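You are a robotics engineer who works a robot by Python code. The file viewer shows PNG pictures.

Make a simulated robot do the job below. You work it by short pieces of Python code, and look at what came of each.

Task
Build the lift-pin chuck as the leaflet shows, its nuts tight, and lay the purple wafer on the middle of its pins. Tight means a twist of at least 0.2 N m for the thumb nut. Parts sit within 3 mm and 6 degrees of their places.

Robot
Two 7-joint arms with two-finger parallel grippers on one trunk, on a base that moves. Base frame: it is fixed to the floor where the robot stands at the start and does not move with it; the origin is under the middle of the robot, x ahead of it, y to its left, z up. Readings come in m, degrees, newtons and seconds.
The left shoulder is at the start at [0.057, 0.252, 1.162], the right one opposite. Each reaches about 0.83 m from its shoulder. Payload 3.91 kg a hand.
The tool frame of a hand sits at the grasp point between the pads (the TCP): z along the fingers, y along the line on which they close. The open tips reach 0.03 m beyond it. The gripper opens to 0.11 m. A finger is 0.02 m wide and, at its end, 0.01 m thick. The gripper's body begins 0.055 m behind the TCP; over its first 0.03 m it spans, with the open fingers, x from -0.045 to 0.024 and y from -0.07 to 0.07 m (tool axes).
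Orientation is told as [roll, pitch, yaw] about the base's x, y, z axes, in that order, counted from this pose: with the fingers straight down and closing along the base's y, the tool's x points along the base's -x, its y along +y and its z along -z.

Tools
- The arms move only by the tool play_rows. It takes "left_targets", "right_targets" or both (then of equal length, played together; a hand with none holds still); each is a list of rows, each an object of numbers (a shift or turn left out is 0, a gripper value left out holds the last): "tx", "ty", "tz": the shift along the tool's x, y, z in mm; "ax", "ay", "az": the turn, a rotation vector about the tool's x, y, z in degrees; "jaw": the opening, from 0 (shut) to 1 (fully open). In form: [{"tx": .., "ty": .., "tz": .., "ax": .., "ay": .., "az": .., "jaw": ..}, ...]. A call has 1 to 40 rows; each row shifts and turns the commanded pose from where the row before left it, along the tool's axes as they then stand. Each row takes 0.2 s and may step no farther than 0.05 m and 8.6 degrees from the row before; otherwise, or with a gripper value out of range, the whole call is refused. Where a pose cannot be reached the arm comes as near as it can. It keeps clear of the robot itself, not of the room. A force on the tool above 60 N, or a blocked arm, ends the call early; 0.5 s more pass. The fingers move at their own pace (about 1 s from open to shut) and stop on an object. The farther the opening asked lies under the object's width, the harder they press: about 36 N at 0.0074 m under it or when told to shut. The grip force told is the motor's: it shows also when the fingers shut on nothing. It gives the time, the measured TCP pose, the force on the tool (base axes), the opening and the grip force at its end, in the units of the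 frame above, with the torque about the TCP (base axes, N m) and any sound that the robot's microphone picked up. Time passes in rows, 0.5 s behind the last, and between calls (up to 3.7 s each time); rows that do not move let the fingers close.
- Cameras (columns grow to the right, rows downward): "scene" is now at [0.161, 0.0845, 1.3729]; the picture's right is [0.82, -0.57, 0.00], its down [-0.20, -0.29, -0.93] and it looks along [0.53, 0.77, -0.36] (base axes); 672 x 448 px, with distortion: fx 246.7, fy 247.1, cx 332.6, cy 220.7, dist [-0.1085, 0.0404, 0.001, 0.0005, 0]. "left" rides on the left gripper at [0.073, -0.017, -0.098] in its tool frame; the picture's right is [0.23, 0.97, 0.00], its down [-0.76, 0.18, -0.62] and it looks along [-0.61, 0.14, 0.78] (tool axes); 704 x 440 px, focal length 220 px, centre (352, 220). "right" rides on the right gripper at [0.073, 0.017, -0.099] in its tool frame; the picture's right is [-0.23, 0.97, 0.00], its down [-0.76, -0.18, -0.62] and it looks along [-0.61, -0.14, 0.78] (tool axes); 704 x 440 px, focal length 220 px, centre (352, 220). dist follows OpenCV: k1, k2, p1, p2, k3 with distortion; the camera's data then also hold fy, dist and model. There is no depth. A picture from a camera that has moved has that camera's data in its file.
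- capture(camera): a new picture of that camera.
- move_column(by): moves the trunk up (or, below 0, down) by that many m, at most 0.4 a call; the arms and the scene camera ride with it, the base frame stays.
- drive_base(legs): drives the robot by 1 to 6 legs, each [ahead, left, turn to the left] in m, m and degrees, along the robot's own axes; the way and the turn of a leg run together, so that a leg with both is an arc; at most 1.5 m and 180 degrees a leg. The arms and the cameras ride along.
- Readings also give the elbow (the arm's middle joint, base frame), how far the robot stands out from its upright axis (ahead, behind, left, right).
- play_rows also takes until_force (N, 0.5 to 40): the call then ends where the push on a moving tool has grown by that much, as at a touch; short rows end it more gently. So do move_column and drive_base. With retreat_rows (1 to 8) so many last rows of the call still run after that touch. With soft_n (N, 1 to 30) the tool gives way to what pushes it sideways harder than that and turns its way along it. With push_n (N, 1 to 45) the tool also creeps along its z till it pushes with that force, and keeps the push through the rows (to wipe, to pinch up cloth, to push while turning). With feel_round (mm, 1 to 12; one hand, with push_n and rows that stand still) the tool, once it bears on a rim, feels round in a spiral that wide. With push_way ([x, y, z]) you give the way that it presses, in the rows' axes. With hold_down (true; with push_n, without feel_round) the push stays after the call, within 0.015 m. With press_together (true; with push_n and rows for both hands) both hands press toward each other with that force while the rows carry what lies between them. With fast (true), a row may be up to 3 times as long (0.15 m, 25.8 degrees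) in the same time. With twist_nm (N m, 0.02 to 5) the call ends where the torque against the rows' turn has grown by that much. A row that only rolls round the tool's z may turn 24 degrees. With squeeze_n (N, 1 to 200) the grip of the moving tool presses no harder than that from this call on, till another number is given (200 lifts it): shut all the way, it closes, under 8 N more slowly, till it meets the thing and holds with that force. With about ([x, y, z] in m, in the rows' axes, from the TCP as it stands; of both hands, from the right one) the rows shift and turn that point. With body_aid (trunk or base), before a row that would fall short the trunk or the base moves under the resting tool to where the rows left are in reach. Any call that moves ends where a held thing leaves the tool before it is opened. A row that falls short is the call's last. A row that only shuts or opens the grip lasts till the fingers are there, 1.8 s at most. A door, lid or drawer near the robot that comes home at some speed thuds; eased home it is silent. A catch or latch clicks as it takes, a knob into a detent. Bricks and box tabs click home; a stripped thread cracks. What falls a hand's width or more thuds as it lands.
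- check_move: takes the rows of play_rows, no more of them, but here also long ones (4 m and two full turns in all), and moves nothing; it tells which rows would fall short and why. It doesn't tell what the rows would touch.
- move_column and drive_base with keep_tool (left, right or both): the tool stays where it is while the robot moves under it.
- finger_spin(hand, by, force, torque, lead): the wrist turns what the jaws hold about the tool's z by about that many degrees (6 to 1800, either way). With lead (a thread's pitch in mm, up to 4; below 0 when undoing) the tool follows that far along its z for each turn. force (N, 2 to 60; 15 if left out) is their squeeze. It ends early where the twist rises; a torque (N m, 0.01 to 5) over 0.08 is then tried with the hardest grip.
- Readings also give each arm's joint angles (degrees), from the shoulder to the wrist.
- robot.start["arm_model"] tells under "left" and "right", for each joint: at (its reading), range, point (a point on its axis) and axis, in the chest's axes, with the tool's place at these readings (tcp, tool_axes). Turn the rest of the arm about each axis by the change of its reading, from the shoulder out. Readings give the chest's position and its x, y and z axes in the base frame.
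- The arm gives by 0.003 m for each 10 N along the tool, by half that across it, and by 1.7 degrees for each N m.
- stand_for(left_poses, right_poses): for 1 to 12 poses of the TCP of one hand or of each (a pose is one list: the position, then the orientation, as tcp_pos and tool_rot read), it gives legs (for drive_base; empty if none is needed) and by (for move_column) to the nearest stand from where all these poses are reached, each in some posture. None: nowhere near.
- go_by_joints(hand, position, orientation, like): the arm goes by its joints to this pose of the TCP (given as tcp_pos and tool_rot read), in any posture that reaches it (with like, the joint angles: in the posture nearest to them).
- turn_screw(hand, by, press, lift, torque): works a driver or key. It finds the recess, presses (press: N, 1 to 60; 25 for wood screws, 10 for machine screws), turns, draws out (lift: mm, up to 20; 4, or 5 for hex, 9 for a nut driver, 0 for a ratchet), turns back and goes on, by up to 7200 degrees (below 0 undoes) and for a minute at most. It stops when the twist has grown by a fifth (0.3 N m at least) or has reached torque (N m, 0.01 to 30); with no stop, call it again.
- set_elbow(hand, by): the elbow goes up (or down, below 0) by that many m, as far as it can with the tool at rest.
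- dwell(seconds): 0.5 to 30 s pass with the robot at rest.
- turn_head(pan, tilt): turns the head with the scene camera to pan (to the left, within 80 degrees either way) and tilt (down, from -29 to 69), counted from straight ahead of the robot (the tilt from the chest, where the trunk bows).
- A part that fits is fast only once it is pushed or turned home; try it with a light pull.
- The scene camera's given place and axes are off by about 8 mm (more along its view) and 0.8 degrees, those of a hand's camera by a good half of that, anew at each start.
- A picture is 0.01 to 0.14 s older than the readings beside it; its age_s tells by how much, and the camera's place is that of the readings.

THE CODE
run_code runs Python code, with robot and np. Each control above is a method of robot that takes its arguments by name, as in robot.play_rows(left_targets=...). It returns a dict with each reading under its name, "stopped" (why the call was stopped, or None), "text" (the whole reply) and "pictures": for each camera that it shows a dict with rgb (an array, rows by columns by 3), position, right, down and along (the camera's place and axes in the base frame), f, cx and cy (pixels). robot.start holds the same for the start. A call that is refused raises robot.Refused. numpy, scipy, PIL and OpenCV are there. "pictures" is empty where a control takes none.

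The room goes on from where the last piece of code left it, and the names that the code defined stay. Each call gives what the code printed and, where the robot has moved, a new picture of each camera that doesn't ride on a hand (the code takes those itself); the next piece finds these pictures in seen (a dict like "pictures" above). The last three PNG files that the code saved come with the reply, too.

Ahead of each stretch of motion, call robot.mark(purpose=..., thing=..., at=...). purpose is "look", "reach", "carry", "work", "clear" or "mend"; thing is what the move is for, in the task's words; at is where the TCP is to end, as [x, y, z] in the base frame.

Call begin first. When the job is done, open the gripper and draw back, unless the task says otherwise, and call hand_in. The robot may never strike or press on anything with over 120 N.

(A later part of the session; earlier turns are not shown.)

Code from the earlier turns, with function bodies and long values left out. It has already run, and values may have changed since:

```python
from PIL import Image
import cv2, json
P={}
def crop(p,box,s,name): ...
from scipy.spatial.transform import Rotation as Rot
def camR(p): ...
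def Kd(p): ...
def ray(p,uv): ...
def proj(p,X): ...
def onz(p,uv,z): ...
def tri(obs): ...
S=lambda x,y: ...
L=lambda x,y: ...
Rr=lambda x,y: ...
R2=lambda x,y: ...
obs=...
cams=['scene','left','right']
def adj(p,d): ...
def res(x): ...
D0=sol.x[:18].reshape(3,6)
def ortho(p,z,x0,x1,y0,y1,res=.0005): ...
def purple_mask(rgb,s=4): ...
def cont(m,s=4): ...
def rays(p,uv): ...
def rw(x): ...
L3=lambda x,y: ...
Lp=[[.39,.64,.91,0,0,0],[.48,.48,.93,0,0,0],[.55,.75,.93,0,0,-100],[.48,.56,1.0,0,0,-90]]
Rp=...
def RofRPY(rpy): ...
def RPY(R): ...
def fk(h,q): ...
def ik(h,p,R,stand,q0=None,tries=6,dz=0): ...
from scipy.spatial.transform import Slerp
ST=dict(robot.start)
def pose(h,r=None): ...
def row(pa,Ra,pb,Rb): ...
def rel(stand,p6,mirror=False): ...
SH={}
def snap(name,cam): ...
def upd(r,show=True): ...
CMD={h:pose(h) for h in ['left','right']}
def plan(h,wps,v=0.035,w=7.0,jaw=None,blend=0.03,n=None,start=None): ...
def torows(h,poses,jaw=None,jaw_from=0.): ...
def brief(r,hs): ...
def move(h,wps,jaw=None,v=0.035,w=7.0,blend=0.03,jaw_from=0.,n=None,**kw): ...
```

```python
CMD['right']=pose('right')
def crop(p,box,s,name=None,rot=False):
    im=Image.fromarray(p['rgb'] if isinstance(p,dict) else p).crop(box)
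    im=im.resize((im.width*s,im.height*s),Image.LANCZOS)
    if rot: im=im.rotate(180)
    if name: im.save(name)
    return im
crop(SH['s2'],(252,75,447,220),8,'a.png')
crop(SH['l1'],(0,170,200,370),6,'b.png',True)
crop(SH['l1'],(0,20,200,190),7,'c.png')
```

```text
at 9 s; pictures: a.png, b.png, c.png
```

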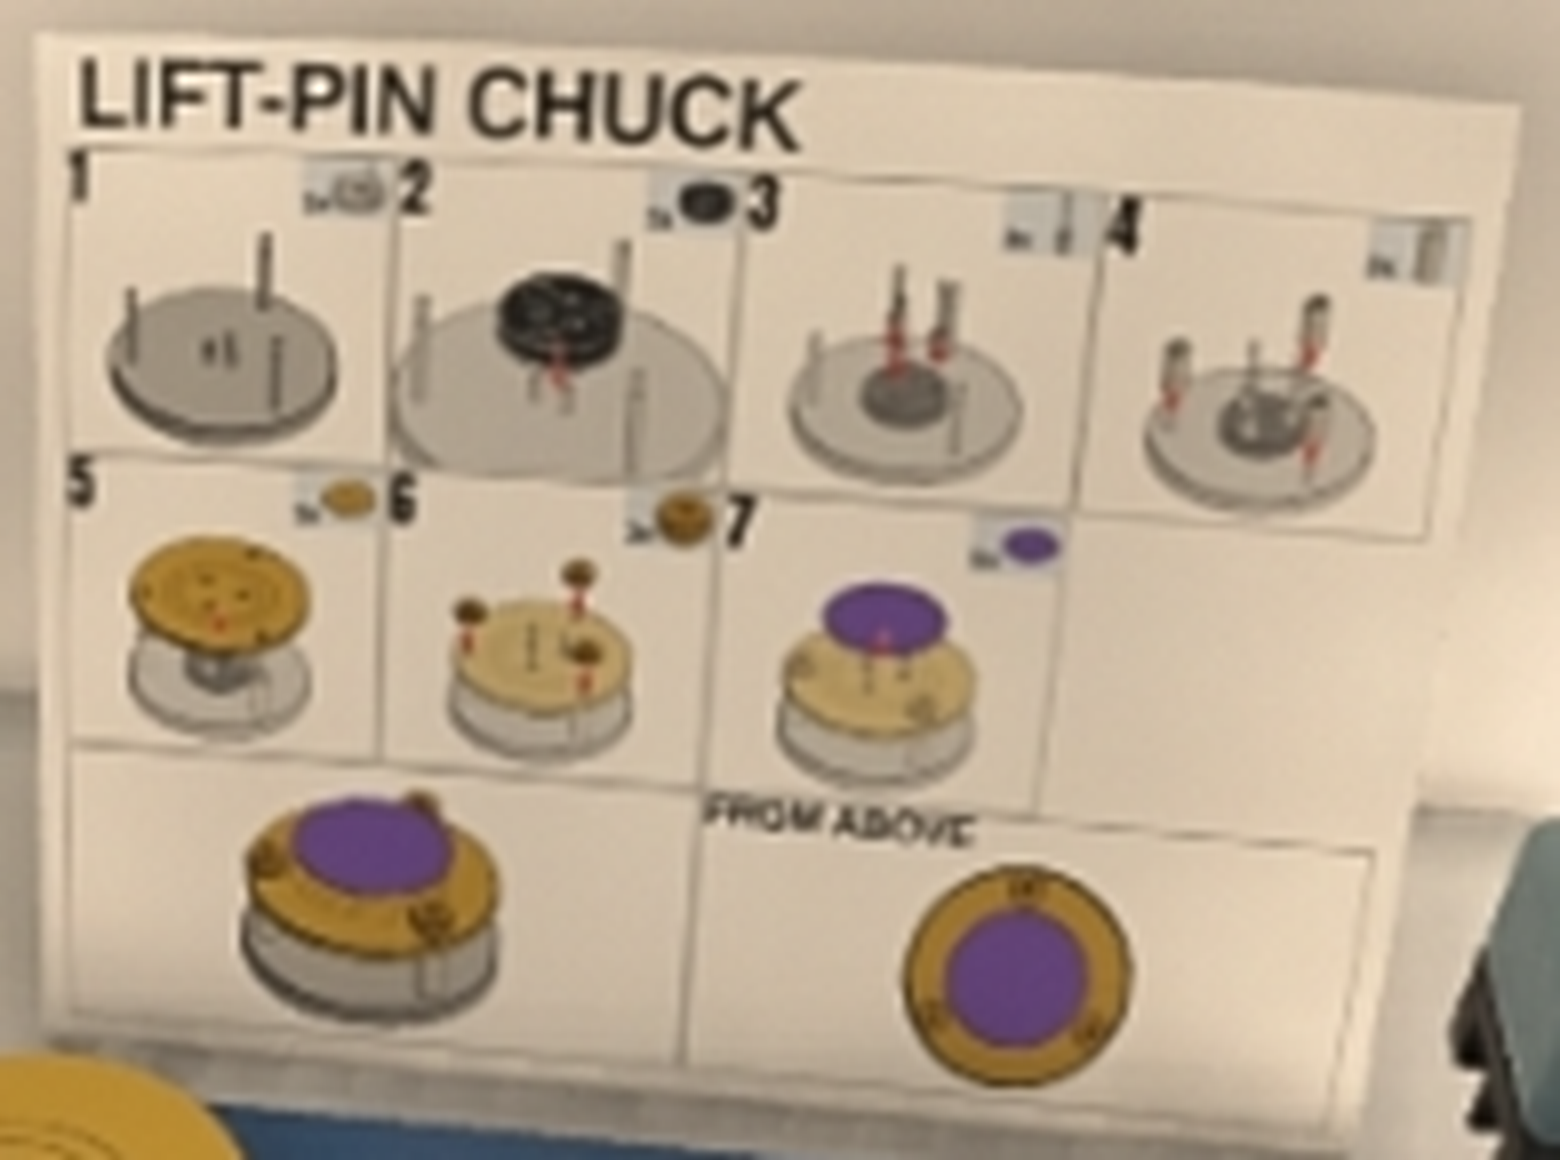

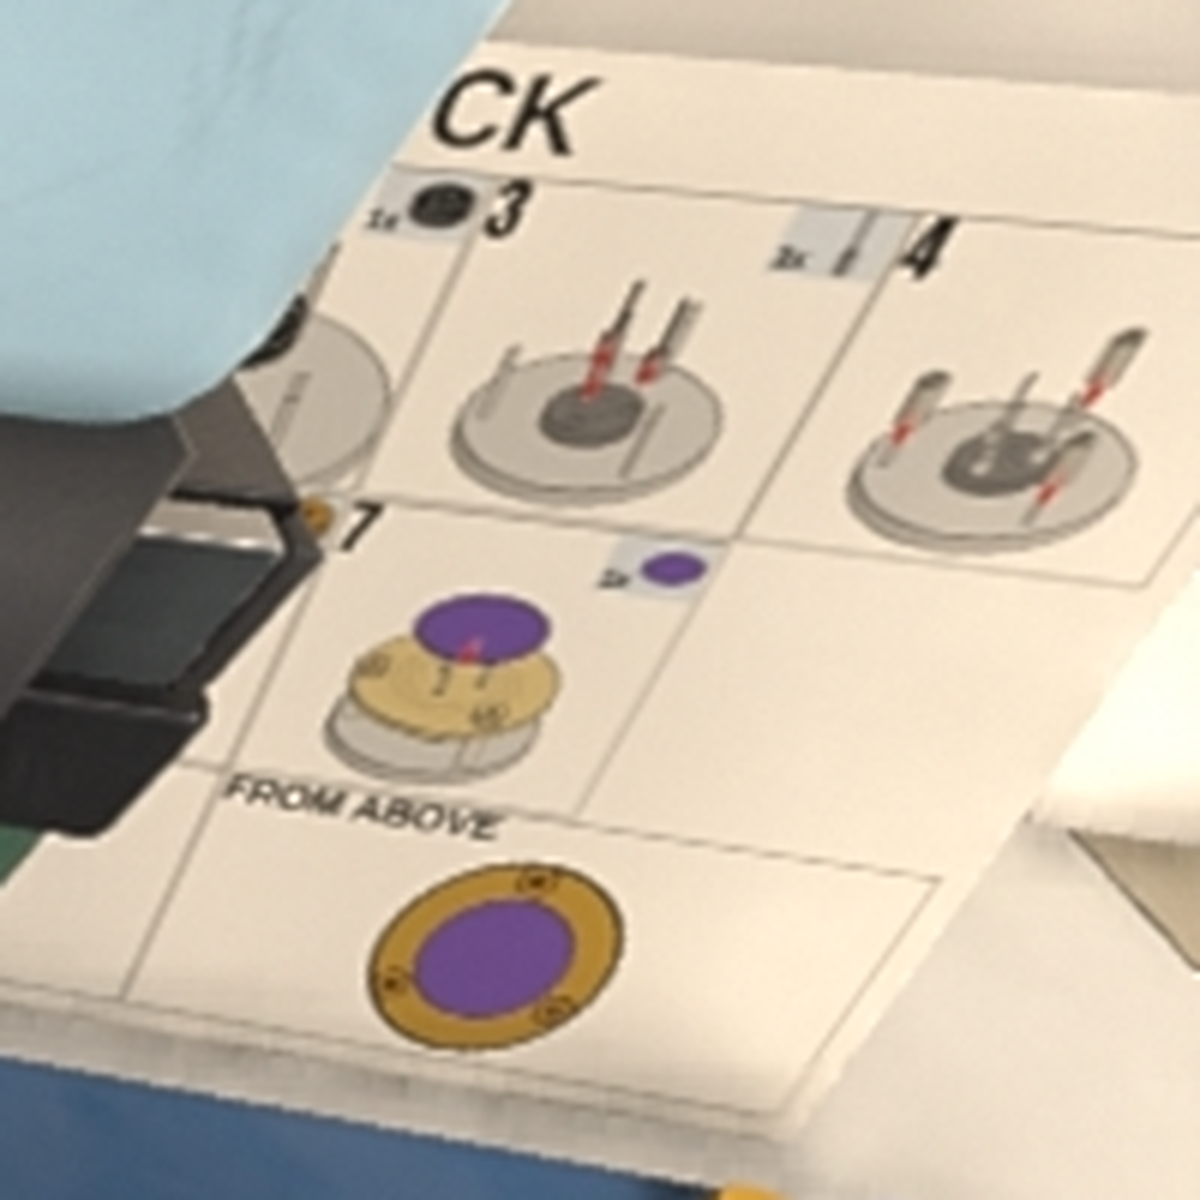

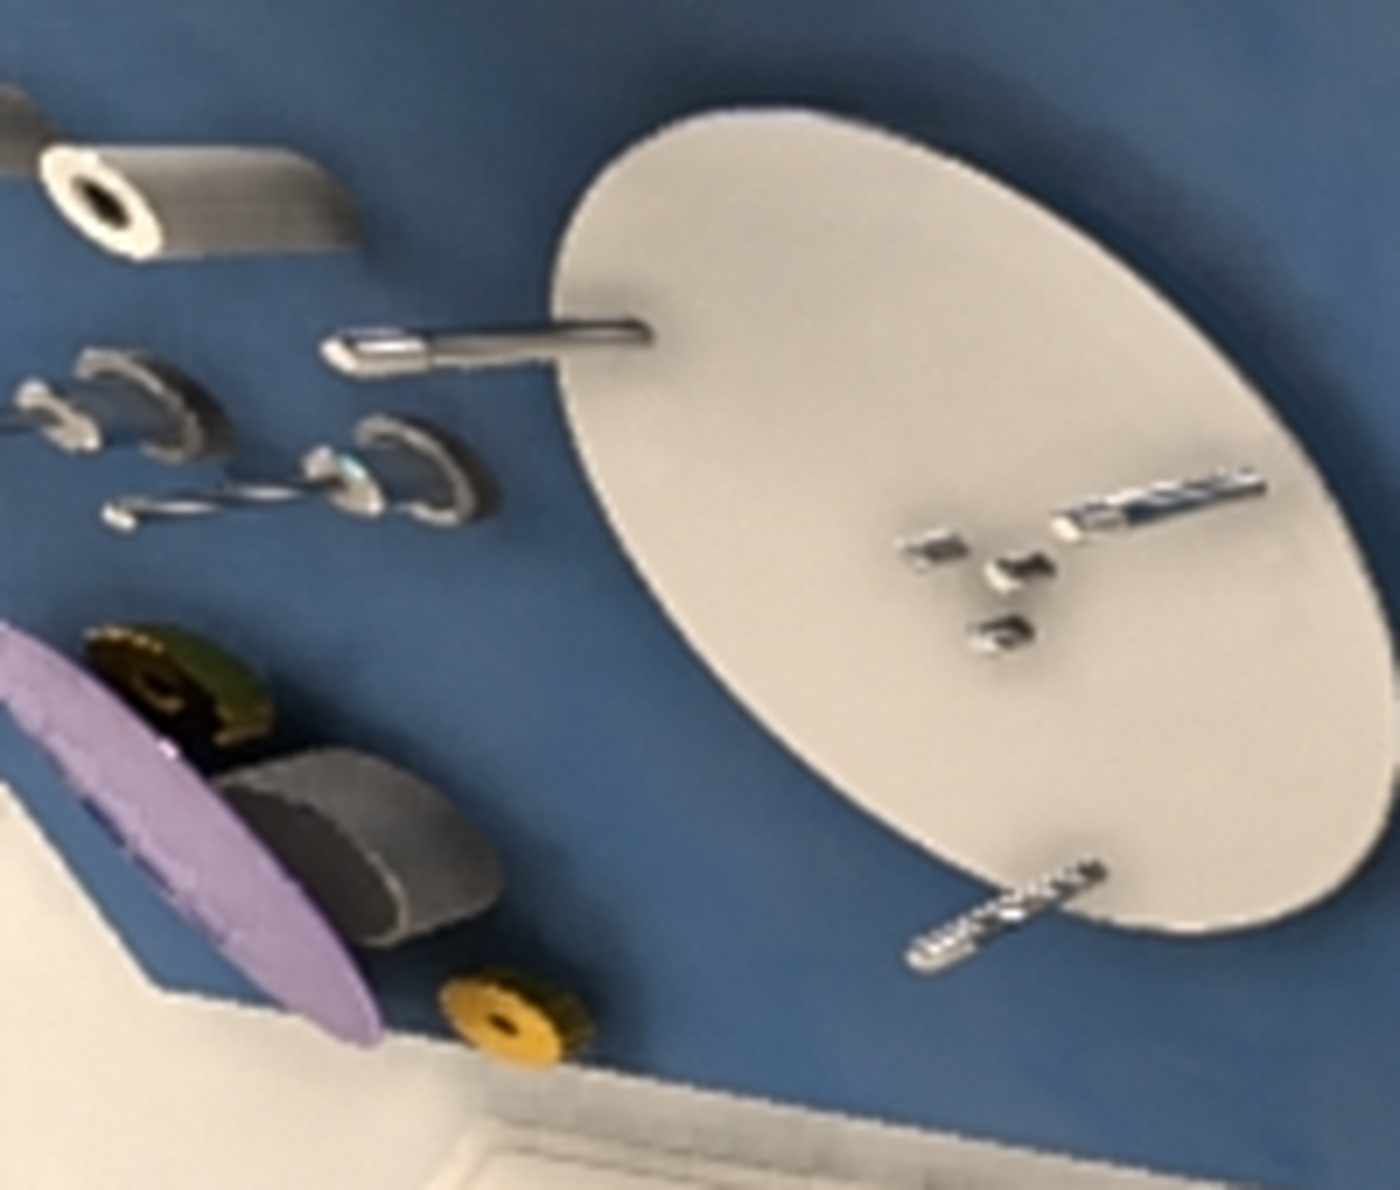

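```python
stand=(0.0736,0.355,8.0)
Cw=np.array(ST['chest axes']).T;cw=np.array(ST['chest position'])
q0=np.array(ST['left_joint angles'])
q1,e,m=ik('left',[.395,.64,1.04],RofRPY([0,0,15]),stand,q0=[110,50,-99,110,87,-82,60]);print(q1,e,m)
for s in np.linspace(0,1,7):
    p,R,pts=fk('left',q0+(q1-q0)*s);print(Cw@p+cw,RPY(Cw@R),Cw@pts[3]+cw)
print(robot.check_move(left_targets=torows('left',[(np.array([.395,.64,1.04]),RofRPY([0,0,15])),(np.array([.39,.64,.91]),RofRPY([0,0,15])),(np.array([.39,.64,1.0]),RofRPY([0,0,15])),(np.array([.48,.48,1.0]),RofRPY([0,0,-7]))]))['text'])
```

```text
[131.2978  59.7219 -94.6984 133.3709 103.0584 -91.4157  80.4634] 0.00420058619573481 10.629138121086072
[0.3681 0.7808 1.179 ] [-0.0245 -0.062   8.1276] [0.0967 0.9147 1.3067]
[0.3481 0.8104 1.1443] [-6.2365 -0.0662 20.1764] [0.0595 0.9319 1.2573]
[0.3483 0.8029 1.1031] [-12.6787   2.438   25.7687] [0.0578 0.943  1.2022]
[0.3643 0.7652 1.071 ] [-16.6227   5.0633  25.4973] [0.0891 0.9472 1.1601]
[0.3824 0.7124 1.0537] [-16.2759   5.872   21.7422] [0.1415 0.9433 1.1459]
[0.3921 0.6648 1.0461] [-10.6448   4.1855  17.486 ] [0.1975 0.9306 1.166 ]
[0.3936 0.6419 1.042 ] [-0.0127 -0.0976 15.0697] [0.2389 0.9088 1.2173]
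left hand would fall short: row 4 (row 4: joint 2 at its end (1 is at the shoulder); short by 0.044 m and 5.0 degrees; another posture of the arm reaches the last pose; with body_aid the robot looks for a place from which the rows are in reach)
at 9 s; pictures: scene
```

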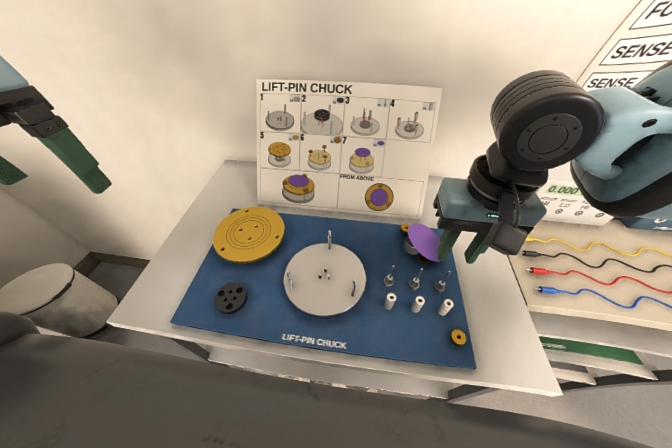

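```python
robot.mark(purpose='reach',thing='black lifter disc',at=[.395,.64,1.02])
r=upd(robot.go_by_joints(hand='left',position=[.395,.64,1.02],orientation=[0,0,15],like=[128,60,-95,133,100,-90,80]),False)
CMD['left']=(np.array([.395,.64,1.02]),RofRPY([0,0,15]));brief(r,['left'])
p=snap('l3','left');crop(p,(0,0,704,300),2,'a.png')
print({k:v for k,v in p.items() if k not in('rgb','st')})
```

```text
left t 14.1 pos [0.396, 0.6417, 1.0201] rot [0.0, 0.1, 15.1] cmd [0.395 0.64  1.02 ] [ 0.  0. 15.] F [-0.6, -0.4, -0.1] M [-0.01, 0.02, 0.02] w 0.1103 g 0.0 q [123.8, 59.6, -90.5, 134.0, 98.9, -92.2, 81.5]
{'position': array([0.3295, 0.605 , 1.117 ]), 'right': array([-0.4726,  0.8813, -0.0002]), 'down': array([0.6899, 0.3699, 0.6223]), 'along': array([ 0.5484,  0.294 , -0.7828]), 'f': 219.6, 'cx': 352.0, 'cy': 220.0, 'age_s': 0.051, 'cam': 'left'}
at 14 s; pictures: scene, a.png
```

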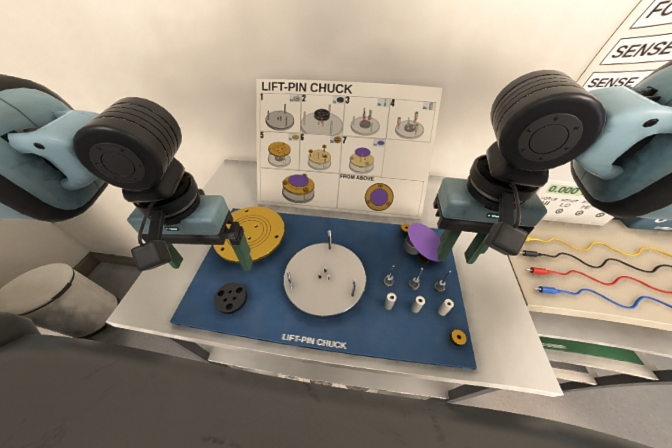

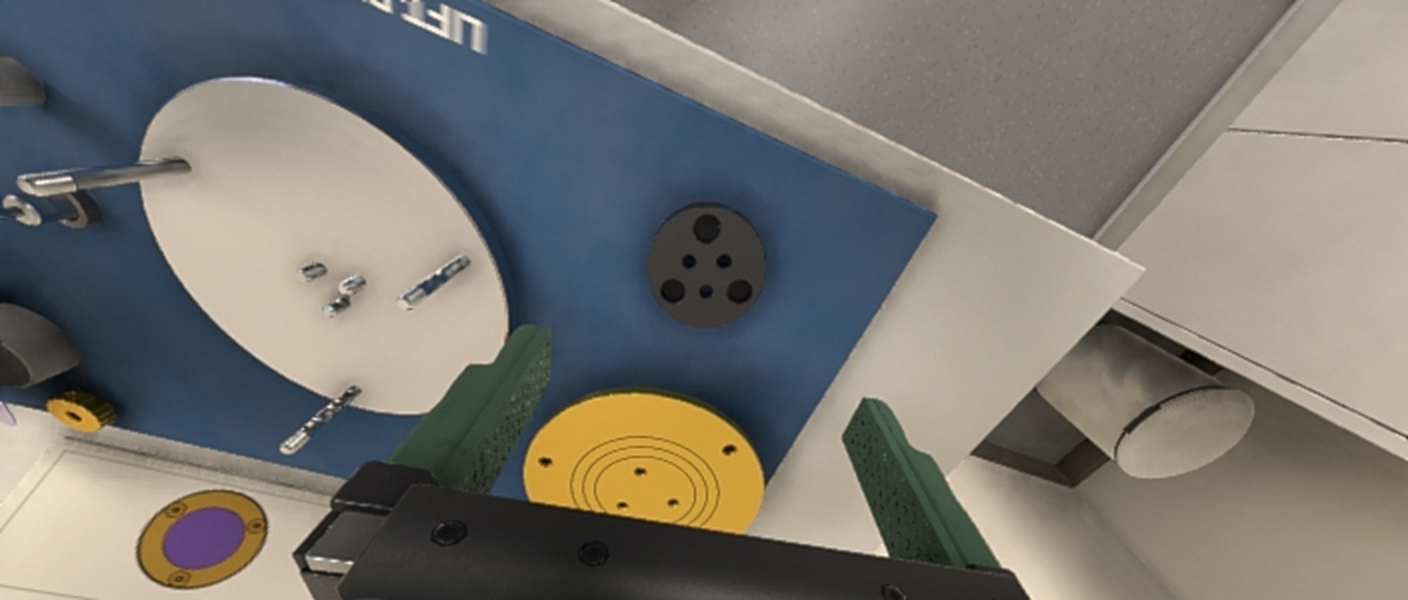

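```python
from scipy.ndimage import map_coordinates, gaussian_filter1d
from PIL import ImageDraw
def fproj(cam,X):
    o,R,f,fy,cx,cy,d=cam
    Y=(np.atleast_2d(X)-o)@R;x=Y[:,0]/Y[:,2];y=Y[:,1]/Y[:,2]
    if d is not None:
        r2=x*x+y*y;k=1+d[0]*r2+d[1]*r2*r2
        x,y=x*k+2*d[2]*x*y+d[3]*(r2+2*x*x),y*k+d[2]*(r2+2*y*y)+2*d[3]*x*y
    uv=np.c_[f*x+cx,fy*y+cy];uv[Y[:,2]<.01]=-1e4;return uv
W={}  # parameters: mm and degrees
for i,c in enumerate(cams):
    W['m_'+c]=np.r_[D0[i,:3]*1000,np.degrees(D0[i,3:])];W['k_'+c]=np.zeros(3)
def camof(n,W=W):
    p=SH[n]
    if 'R' not in p: p['R']=camR(p)
    R=p['R'];m=W['m_'+p['cam']];k=W['k_'+p['cam']];e=W.get('v_'+n,np.zeros(6))
    o=p['position']*1000+R@m[:3]+e[:3]
    R=cv2.Rodrigues(np.radians(e[3:]))[0]@R@cv2.Rodrigues(np.radians(m[3:]))[0]
    return o,R,p['f']+k[0],p.get('fy',p['f'])+k[0],p['cx']-.5+k[1],p['cy']-.5+k[2],p.get('dist')
def circ(c,r,n=24):
    a=np.arange(n)*2*np.pi/n;return np.c_[c[0]+r*np.cos(a),c[1]+r*np.sin(a),np.full(n,c[2])]
def pol(c,r,a,dz=0): return np.array([c[0]+r*np.cos(np.radians(a)),c[1]+r*np.sin(np.radians(a)),c[2]+dz])
def matpts(m,n=25):
    a=np.radians(m[3]);u=np.array([np.cos(a),np.sin(a),0]);v=np.array([-np.sin(a),np.cos(a),0])
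    cs=[m[:3]+u*sx*m[4]+v*sy*m[5] for sx,sy in[(1,-1),(1,1),(-1,1),(-1,-1)]]
    t=((np.arange(n)+.5)/n)[:,None];return np.vstack([cs[i]*(1-t)+cs[(i+1)%4]*t for i in range(4)])
W.update(mat=np.array([503,483,874.7,7.7,152,273.]),base=np.array([481,480,896.,80]),gold=np.array([537,668,912.,80]),golda=np.array([-93.,67,20,3.5,2.7]),
 blk=np.array([389.4,640,891.8,30]),blka=np.array([88.,20,10,6.3,3]),sp1=np.array([460.5,349.4]),sp2=np.array([467.2,299.]),sp3=np.array([474,249.]),sp=np.array([916.,8,3.4]),nut1=np.array([428.4,225.2]),nut=np.array([893.,12.5,3]))
PR={'mat':(lambda W:matpts(W['mat']),'blue'),'base':(lambda W:circ(W['base'],W['base'][3],48),'bright'),'gold':(lambda W:circ(W['gold'],W['gold'][3],48),'yellow'),
'nut1h':(lambda W:circ([*W['nut1'],W['nut'][0]],W['nut'][2],8),'dark'),'nut1':(lambda W:circ([*W['nut1'],W['nut'][0]],W['nut'][1],19),'yellow')}
for i in range(3):
    PR['gh%d'%i]=(lambda W,i=i:circ(pol(W['gold'],W['golda'][1],W['golda'][0]+120*i),W['golda'][3],8),'dark')
    PR['bs%d'%i]=(lambda W,i=i:circ(pol(W['blk'],W['blka'][1],W['blka'][0]+120*i),W['blka'][3],12),'dark')
    PR['bh%d'%i]=(lambda W,i=i:circ(pol(W['blk'],W['blka'][2],W['blka'][0]+60+120*i),W['blka'][4],8),'dark')
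    PR['sp%d'%(i+1)]=(lambda W,i=i:circ([*W['sp%d'%(i+1)],W['sp'][0]],W['sp'][1],12),'bright')
    PR['sph%d'%(i+1)]=(lambda W,i=i:circ([*W['sp%d'%(i+1)],W['sp'][0]],W['sp'][2],8),'dark')
def overlay(n,curves,box,s,name=None,col=(255,0,0),rad=1.3):
    im=crop(SH[n],box,s);d=ImageDraw.Draw(im);cam=camof(n)
    for Xs in curves:
        uv=(fproj(cam,Xs)+.5-box[:2])*s
        for u,v in uv: d.ellipse([u-rad,v-rad,u+rad,v+rad],fill=col)
    if name: im.save(name)
    return im
allc=lambda:[f(W) for f,_ in PR.values()]
ims=[overlay(n,allc(),b,2) for n,b in [('l3',(0,0,704,280)),('r2',(0,0,704,200)),('s2',(0,190,672,380))]]
def stack(ims,name,axis=0):
    if axis==0:
        o=Image.new('RGB',(max(i.width for i in ims),sum(i.height for i in ims)));y=0
        for i in ims:o.paste(i,(0,y));y+=i.height
    else:
        o=Image.new('RGB',(sum(i.width for i in ims),max(i.height for i in ims)));y=0
        for i in ims:o.paste(i,(y,0));y+=i.width
    o.save(name)
stack(ims,'a.png')
```

```text
at 14 s; pictures: a.png
```

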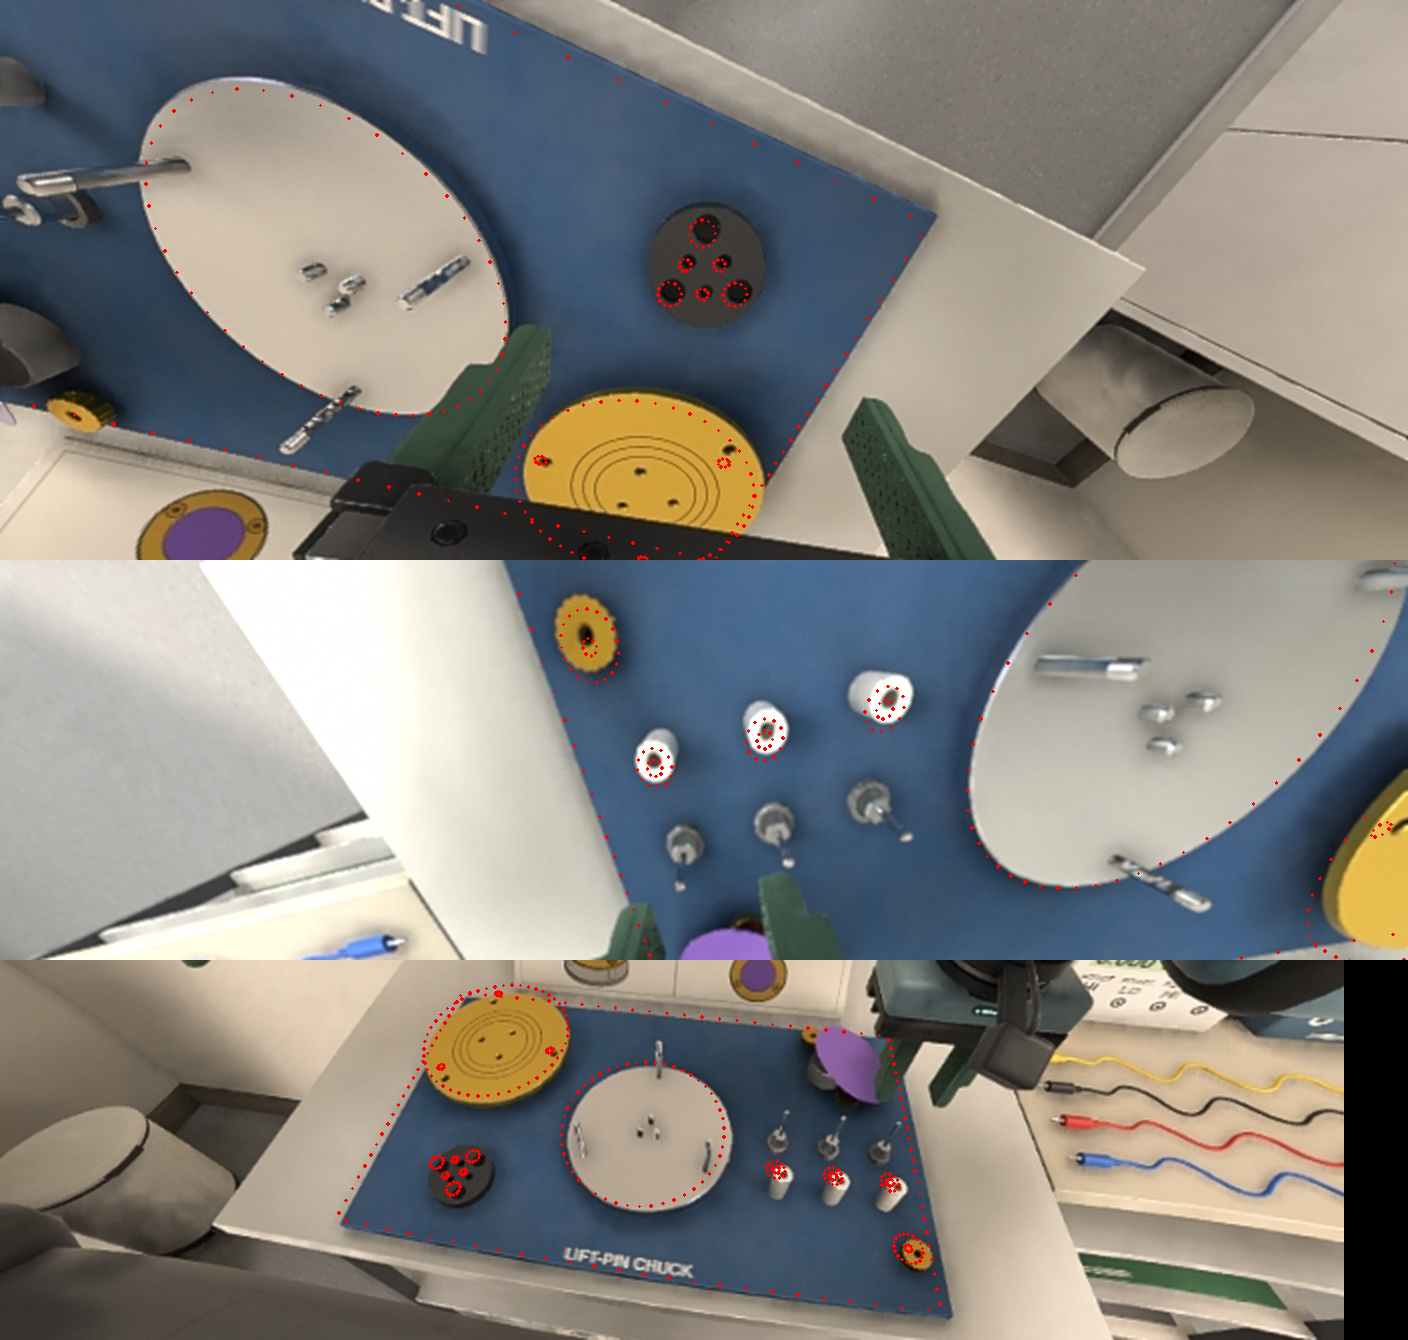

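```python
def matc(W,sx,sy):
    m=W['mat'];a=np.radians(m[3]);return m[:3]+np.array([np.cos(a),np.sin(a),0])*sx*m[4]+np.array([-np.sin(a),np.cos(a),0])*sy*m[5]
PT={'matNL':lambda W:matc(W,-1,1),'matNR':lambda W:matc(W,-1,-1),'matFR':lambda W:matc(W,1,-1),'matFL':lambda W:matc(W,1,1),'nut1':lambda W:np.r_[W['nut1'],W['nut'][0]]}
for i,k in enumerate('BAC'): PT['blk'+k]=lambda W,i=i:pol(W['blk'],W['blka'][1],W['blka'][0]+120*i)
for i,k in enumerate(['goldh2','goldh3','goldh']): PT[k]=lambda W,i=i:pol(W['gold'],W['golda'][1],W['golda'][0]+120*i)
for i in (1,2,3): PT['sp%d'%i]=lambda W,i=i:np.r_[W['sp%d'%i],W['sp'][0]]
MO=[]
for k in obs:
    if k in PT:
        for n,o in zip(['s0','l0','r0'],obs[k]):
            if o: MO.append((n,k,np.array(o),.7))
for n,d in {'l1':dict(matNL=(661,104),matFL=(615,426),matFR=(45,322),blkA=(504,131),blkB=(541,178),blkC=(497,184),goldh2=(446,328),goldh=(567,303),goldh3=(552,409),sp1=(29,97)),
'r1':dict(matNR=(444,257),matNL=(1047,71),matFR=(576,477),blkA=(911,174),blkB=(943,193),blkC=(903,219),goldh2=(866,360),goldh=(978,289),nut1=(485,296),sp1=(610,323),sp2=(563,335),sp3=(518,347)),
's2':dict(matNL=(341,645),matNR=(952,737),matFL=(467,417),blkA=(458,612),blkB=(446,587),blkC=(479,580),goldh2=(554,473),goldh=(445,498),goldh3=(494,421),sp1=(783,595),sp2=(840,601),sp3=(898,607),nut1=(918,674)),
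'r2':dict(nut1=(586,75),sp1=(890,138),sp2=(767,171),sp3=(654,200),matFR=(681,487)),
'l3':dict(matNL=(938,215),blkA=(706,229),blkB=(739,291),blkC=(672,291),goldh2=(545,461),goldh=(729,450))}.items():
    W['v_'+n]=np.zeros(6)
    for k,o in d.items(): MO.append((n,k,np.array(Rr(*o)),.7))
for n in ['s0','l0','r0','s1']: W['v_'+n]=np.zeros(6)
def prior(k):
    if k=='m_scene': return np.array([5,5,8,.5,.5,.5])
    if k.startswith('m_'): return np.array([3,3,4,.3,.3,.3])
    if k.startswith('k_'): return np.array([1,.7,.7])
    if k.startswith('v_'): return np.array([.8,.8,.8,.1,.1,.1])
XP=[]  # extra priors: (key,index,value,sigma)
def solve(keys,MO,EO,it=6,verbose=True,extra=None,fs=1.5):
    sz=[len(W[k]) for k in keys];off=np.r_[0,np.cumsum(sz)]
    views=sorted({o[0] for o in MO}|{o[0] for o in EO})
    def resv(W,n):
        cam=camof(n,W);r=[np.zeros(0)]
        W['_cam']=n
        for _,k,uv,s in [o for o in MO if o[0]==n]: r.append((fproj(cam,PT[k](W))[0]-uv)/s)
        for _,k,idx,uv,nn,s in [o for o in EO if o[0]==n]:
            e=np.sum((fproj(cam,PR[k][0](W)[idx])-uv)*nn,1)
            al=1-s/np.sqrt(s*s+len(e)*.15**2);r.append((e-al*np.mean(e))/s)
        return np.concatenate(r)
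    def resp(W):
        r=[W[k]/prior(k) for k in keys if prior(k) is not None]+[np.array([(W[k][i]-v)/s for k,i,v,s in XP if k in keys])]
        if extra: r.append(extra(W))
        return np.concatenate(r)
    for _ in range(it):
        rv=[resv(W,n) for n in views];rp=resp(W);r=np.concatenate(rv+[rp]);J=np.zeros((len(r),off[-1]))
        for ki,k in enumerate(keys):
            for j in range(sz[ki]):
                W2=dict(W);W2[k]=W[k].astype(float).copy();W2[k][j]+=1e-3
                J[:,off[ki]+j]=(np.concatenate([resv(W2,n) if (not k.startswith('v_') or k=='v_'+n) else rv[i] for i,n in enumerate(views)]+[resp(W2)])-r)/1e-3
        w=1/(1+(r/fs)**2);w[len(r)-len(rp):]=1
        H=J.T@(J*w[:,None])+np.eye(off[-1])*1e-2;dx=-np.linalg.solve(H,J.T@(w*r))
        for ki,k in enumerate(keys): W[k]=W[k]+dx[off[ki]:off[ki+1]]
    sd=np.sqrt(np.diag(np.linalg.inv(H)))
    if verbose:
        print('med|r|',{n:(round(float(np.median(np.abs(x))),2),len(x)) for n,x in zip(views,rv)})
        for ki,k in enumerate(keys): print(k,np.round(W[k],2),'+-',np.round(sd[off[ki]:off[ki+1]],2))
def feat(n,kind):
    im=SH[n]['rgb'].astype(float);R,G,B=im[...,0],im[...,1],im[...,2]
    return {'bright':(R+G)/2,'dark':-(R+G)/2,'yellow':R-B,'blue':-R,'notblue':2*(R-B),'purple':2*((R+B)/2-G)+(R-G)}[kind]
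def edges(n,k,rng=2.,thr=6,sig=.25,sel=None):
    f,kind=PR[k];W['_cam']=n;Xs=f(W);cam=camof(n);uv=fproj(cam,Xs);F=feat(n,kind)
    tan=np.roll(Xs,-1,0)-np.roll(Xs,1,0);t=fproj(cam,Xs+tan*1e-3)-uv;nn=np.c_[t[:,1],-t[:,0]];nn/=np.linalg.norm(nn,axis=1)[:,None]+1e-12
    out=fproj(cam,Xs+(Xs-Xs.mean(0))*1e-3)-uv;nn*=np.sign(np.sum(nn*out,1))[:,None]
    ss=np.arange(-rng-1.5,rng+1.51,.1);I=[];U=[];N=[];H,Wd=F.shape;rgb=SH[n]['rgb'].astype(int)
    from scipy.ndimage import spline_filter
    Fs=spline_filter(F)
    for i in range(len(uv)):
        if not(3<uv[i,0]<Wd-4 and 3<uv[i,1]<H-4): continue
        if k=='mat' and i%25 in(0,24): continue
        if sel and not sel(Xs[i],uv[i]): continue
        q=uv[i]+ss[:,None]*nn[i];pr=map_coordinates(Fs,[q[:,1],q[:,0]],order=3,prefilter=False,mode='mirror')
        g=-gaussian_filter1d(pr,5,order=1)*10;j=15+np.argmax(g[15:-15])
        if g[j]<thr or j in(15,len(g)-16): continue
        d=(g[j-1]-g[j+1])/(2*(g[j-1]-2*g[j]+g[j+1]));e=uv[i]+(ss[j]+.1*d)*nn[i]
        px=lambda a:rgb[int(np.clip(round(a[1]),0,H-1)),int(np.clip(round(a[0]),0,Wd-1))]
        ci,co=px(e-2.5*nn[i]),px(e+2.5*nn[i])
        if k=='mat' and not(ci[2]>ci[0]+25 and co[0]>110 and abs(co[0]-co[2])<45): continue
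        if k=='base' and not(ci[0]>110 and co[2]>co[0]+15): continue
        if kind=='yellow' and not(ci[0]>ci[2]+70 and (co[2]>co[1]+8 or co[0]>110 or co[0]>co[2]+15)): continue
        if k.startswith(('gh','nut1h')) and not co[0]>co[2]+60: continue
        I.append(i);U.append(e);N.append(nn[i])
    if len(I)<(4 if len(uv)>12 else len(uv)*.7): return []
    return [(n,k,np.array(I),np.array(U),np.array(N),sig)]
views=['s0','l0','r0','s1','l1','r1','s2','r2','l3']
geo=['mat','gold','golda','blk','blka','sp1','sp2','sp3','sp','nut1','nut']
ck=['m_'+c for c in cams]+['k_'+c for c in cams]
solve(ck+['v_'+n for n in views]+geo,MO,[],it=4,verbose=False,fs=20)
EO=sum([edges(n,'base',5) for n in views],[]);solve(['base'],[],EO,verbose=False,fs=10)
for _ in range(2):
    EO=sum([edges(n,k) for n in views for k in PR],[])
    solve(ck+['v_'+n for n in views]+geo+['base'],MO,EO,it=4,verbose=_==1)
stack([overlay(n,allc(),b,2) for n,b in [('l3',(0,0,704,280)),('r2',(0,0,704,200)),('s2',(0,190,672,380))]],'a.png')
```

```text
med|r| {'l0': (0.46, 286), 'l1': (0.38, 252), 'l3': (0.58, 169), 'r0': (0.45, 184), 'r1': (0.46, 329), 'r2': (0.46, 171), 's0': (0.4, 317), 's1': (0.36, 150), 's2': (0.39, 342)}
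m_scene [-1.86  9.79 -6.36  0.31 -0.26  0.07] +- [1.31 1.52 1.72 0.13 0.11 0.08]
m_left [ -2.01  -2.55 -12.93   0.32   0.54  -0.12] +- [1.32 1.4  1.69 0.12 0.08 0.09]
m_right [-0.66  3.    4.99  0.3  -0.34 -0.3 ] +- [1.27 1.45 1.63 0.11 0.08 0.09]
k_scene [-0.54 -0.63  0.25] +- [0.42 0.29 0.52]
k_left [ 0.35  0.07 -0.33] +- [0.54 0.23 0.42]
k_right [ 0.56 -0.13 -0.53] +- [0.54 0.23 0.4 ]
v_s0 [ 0.26 -0.2  -0.15  0.01 -0.04 -0.01] +- [0.7  0.7  0.62 0.07 0.07 0.06]
v_l0 [-1.39  0.19 -0.15 -0.03 -0.11 -0.01] +- [0.63 0.63 0.54 0.07 0.07 0.06]
v_r0 [ 0.21  0.13  0.2  -0.01 -0.03 -0.03] +- [0.64 0.62 0.62 0.07 0.07 0.06]
v_s1 [-0.22 -0.23 -0.28  0.02  0.02  0.02] +- [0.65 0.6  0.57 0.07 0.07 0.06]
v_l1 [ 0.45 -0.94  0.2   0.09  0.05  0.08] +- [0.59 0.59 0.54 0.06 0.07 0.06]
v_r1 [-0.35  0.72 -0.1   0.04  0.06  0.09] +- [0.61 0.61 0.57 0.07 0.07 0.06]
v_s2 [ 0.07  0.57  0.15  0.01  0.01 -0.01] +- [0.67 0.6  0.59 0.07 0.07 0.06]
v_r2 [ 0.48 -0.95 -0.11 -0.07  0.   -0.06] +- [0.58 0.53 0.58 0.06 0.07 0.06]
v_l3 [ 0.49  0.71  0.24 -0.06  0.11 -0.02] +- [0.55 0.52 0.55 0.07 0.07 0.06]
mat [494.05 479.47 884.14   8.16 150.73 270.5 ] +- [1.21 1.25 1.65 0.09 0.29 0.47]
gold [522.92 665.76 917.68  78.37] +- [1.3  1.35 1.64 0.17]
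golda [-86.9   66.2   20.     3.34   2.7 ] +- [ 0.12  0.14 10.    0.1  10.  ]
blk [382.51 634.99 899.07  30.  ] +- [ 1.23  1.3   1.64 10.  ]
blka [88.1  19.97 10.01  6.2   3.18] +- [0.14 0.05 0.05 0.06 0.07]
sp1 [454.4 347.1] +- [1.15 1.2 ]
sp2 [461.46 297.51] +- [1.15 1.21]
sp3 [468.54 248.  ] +- [1.16 1.21]
sp [922.74   8.33   3.02] +- [1.61 0.06 0.07]
nut1 [422.82 223.91] +- [1.16 1.21]
nut [900.6   12.38   3.01] +- [1.63 0.1  0.12]
base [474.63 476.36 901.87  80.24] +- [1.18 1.24 1.63 0.16]
at 14 s; pictures: a.png
```

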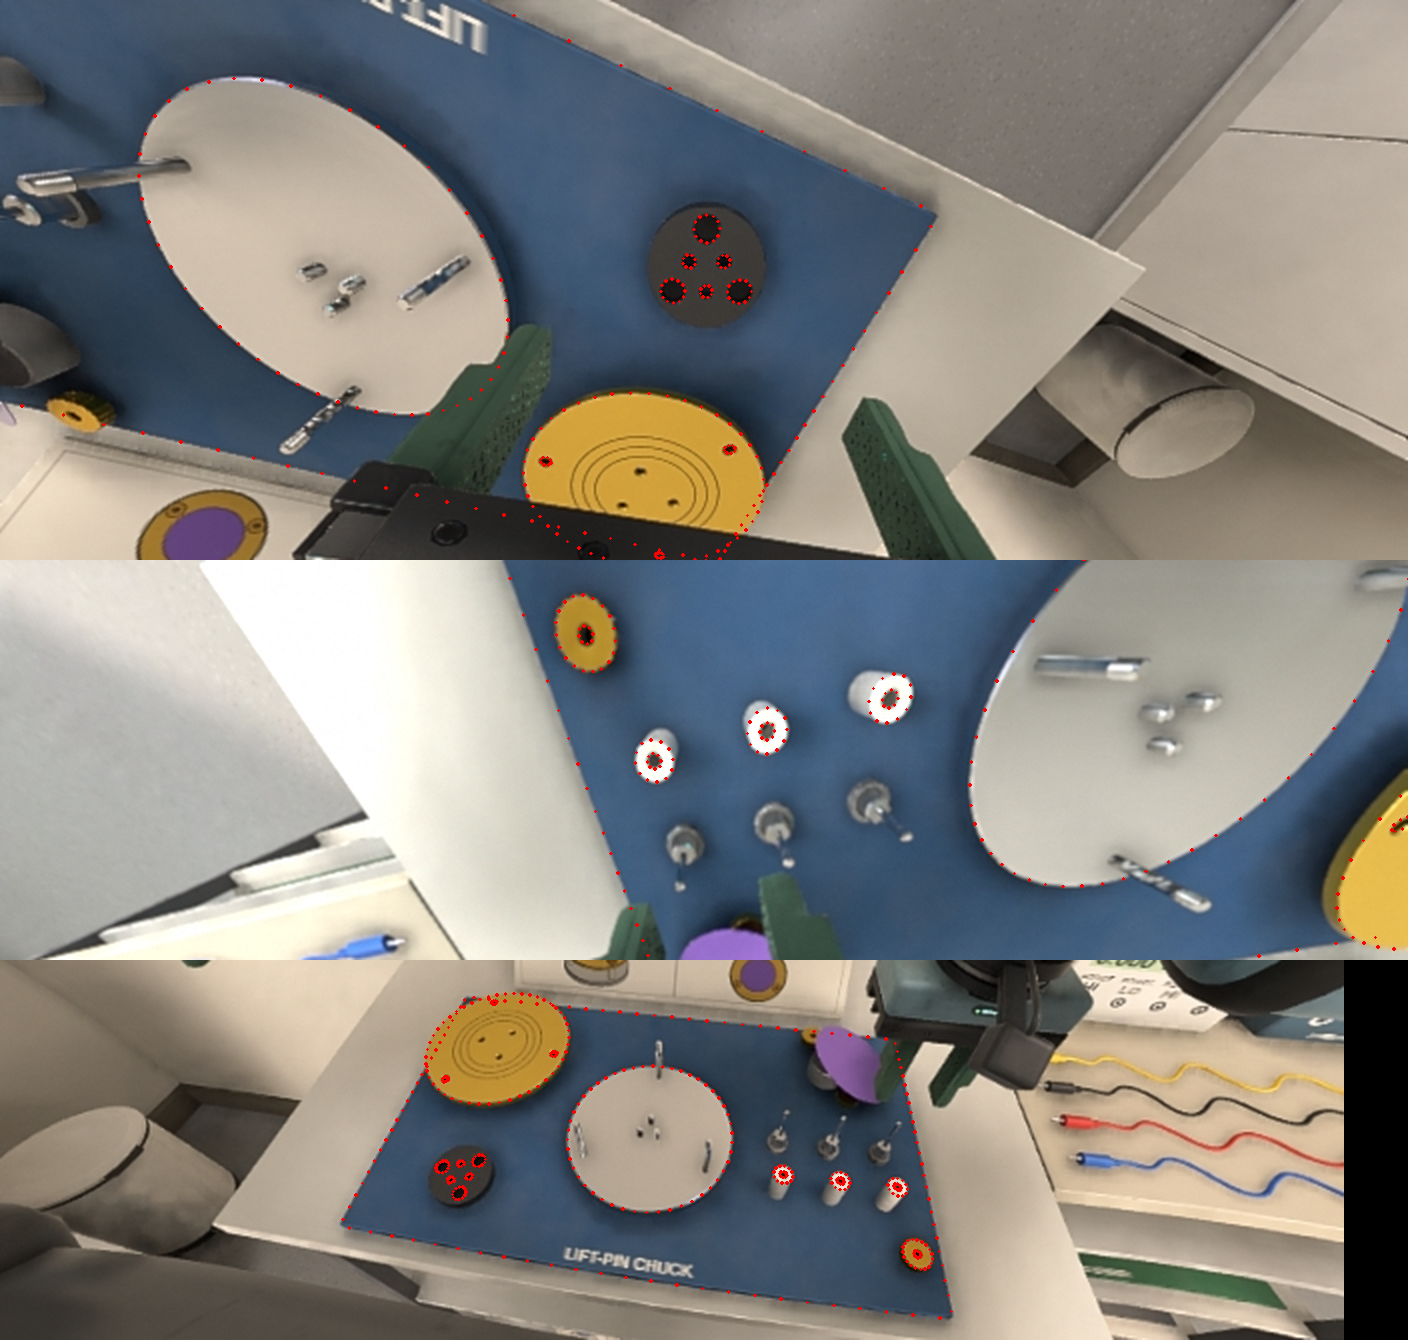

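```python
# nominal mounts from the pictures
MT={}
for h in ['left','right']:
    ts=[];Rs=[]
    for n,p in SH.items():
        if p['cam']==h:
            a,R=pose(h,p['st']);ts.append(R.T@(p['position']-a)*1000);Rs.append(R.T@camR(p))
    MT[h]=(np.mean(ts,0),Rot.from_matrix(Rs).mean().as_matrix());print(h,np.array(ts),MT[h][1])
def toolpose(n,W=W):
    p=SH[n];t,Rm=MT[p['cam']];R=camR(p)@Rm.T;e=W.get('v_'+n,np.zeros(6))
    R=cv2.Rodrigues(np.radians(e[3:]))[0]@R
    return p['position']*1000+e[:3]-R@t,R
def T2W(n,Xt,W=W):
    a,R=toolpose(n,W);return a+np.array(Xt)@R.T
def fingers(n):
    w=SH[n]['st'][SH[n]['cam']+'_gripper_width']*500
    return [T2W(n,[[x,s*(w+d),z] for x in(-10,10) for s in(-1,1) for d in (0,10) for z in(30,20,10,0)])]
stack([overlay('l3',fingers('l3'),(200,140,310,260),6),overlay('l3',fingers('l3'),(400,170,510,290),6)],'a.png',1)
stack([overlay('r0',fingers('r0'),(190,160,300,280),6),overlay('r0',fingers('r0'),(430,120,540,240),6)],'b.png',1)
overlay('r2',fingers('r2'),(265,140,450,270),7,'c.png')
```

```text
left [[ 72.729  -16.5731 -96.6   ]
 [ 72.8383 -17.334  -97.873 ]
 [ 73.9335 -18.1093 -96.7711]] [[ 0.2274 -0.7613 -0.6072]
 [ 0.9738  0.1782  0.1412]
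 [ 0.0007 -0.6234  0.7819]]
right [[  73.9351   17.2457  -96.9261]
 [  72.3524   16.7311 -100.71  ]
 [  73.6855   19.377   -97.7743]] [[-0.2281 -0.7612 -0.6071]
 [ 0.9736 -0.1783 -0.1422]
 [-0.     -0.6235  0.7818]]
at 14 s; pictures: a.png, b.png, c.png
```

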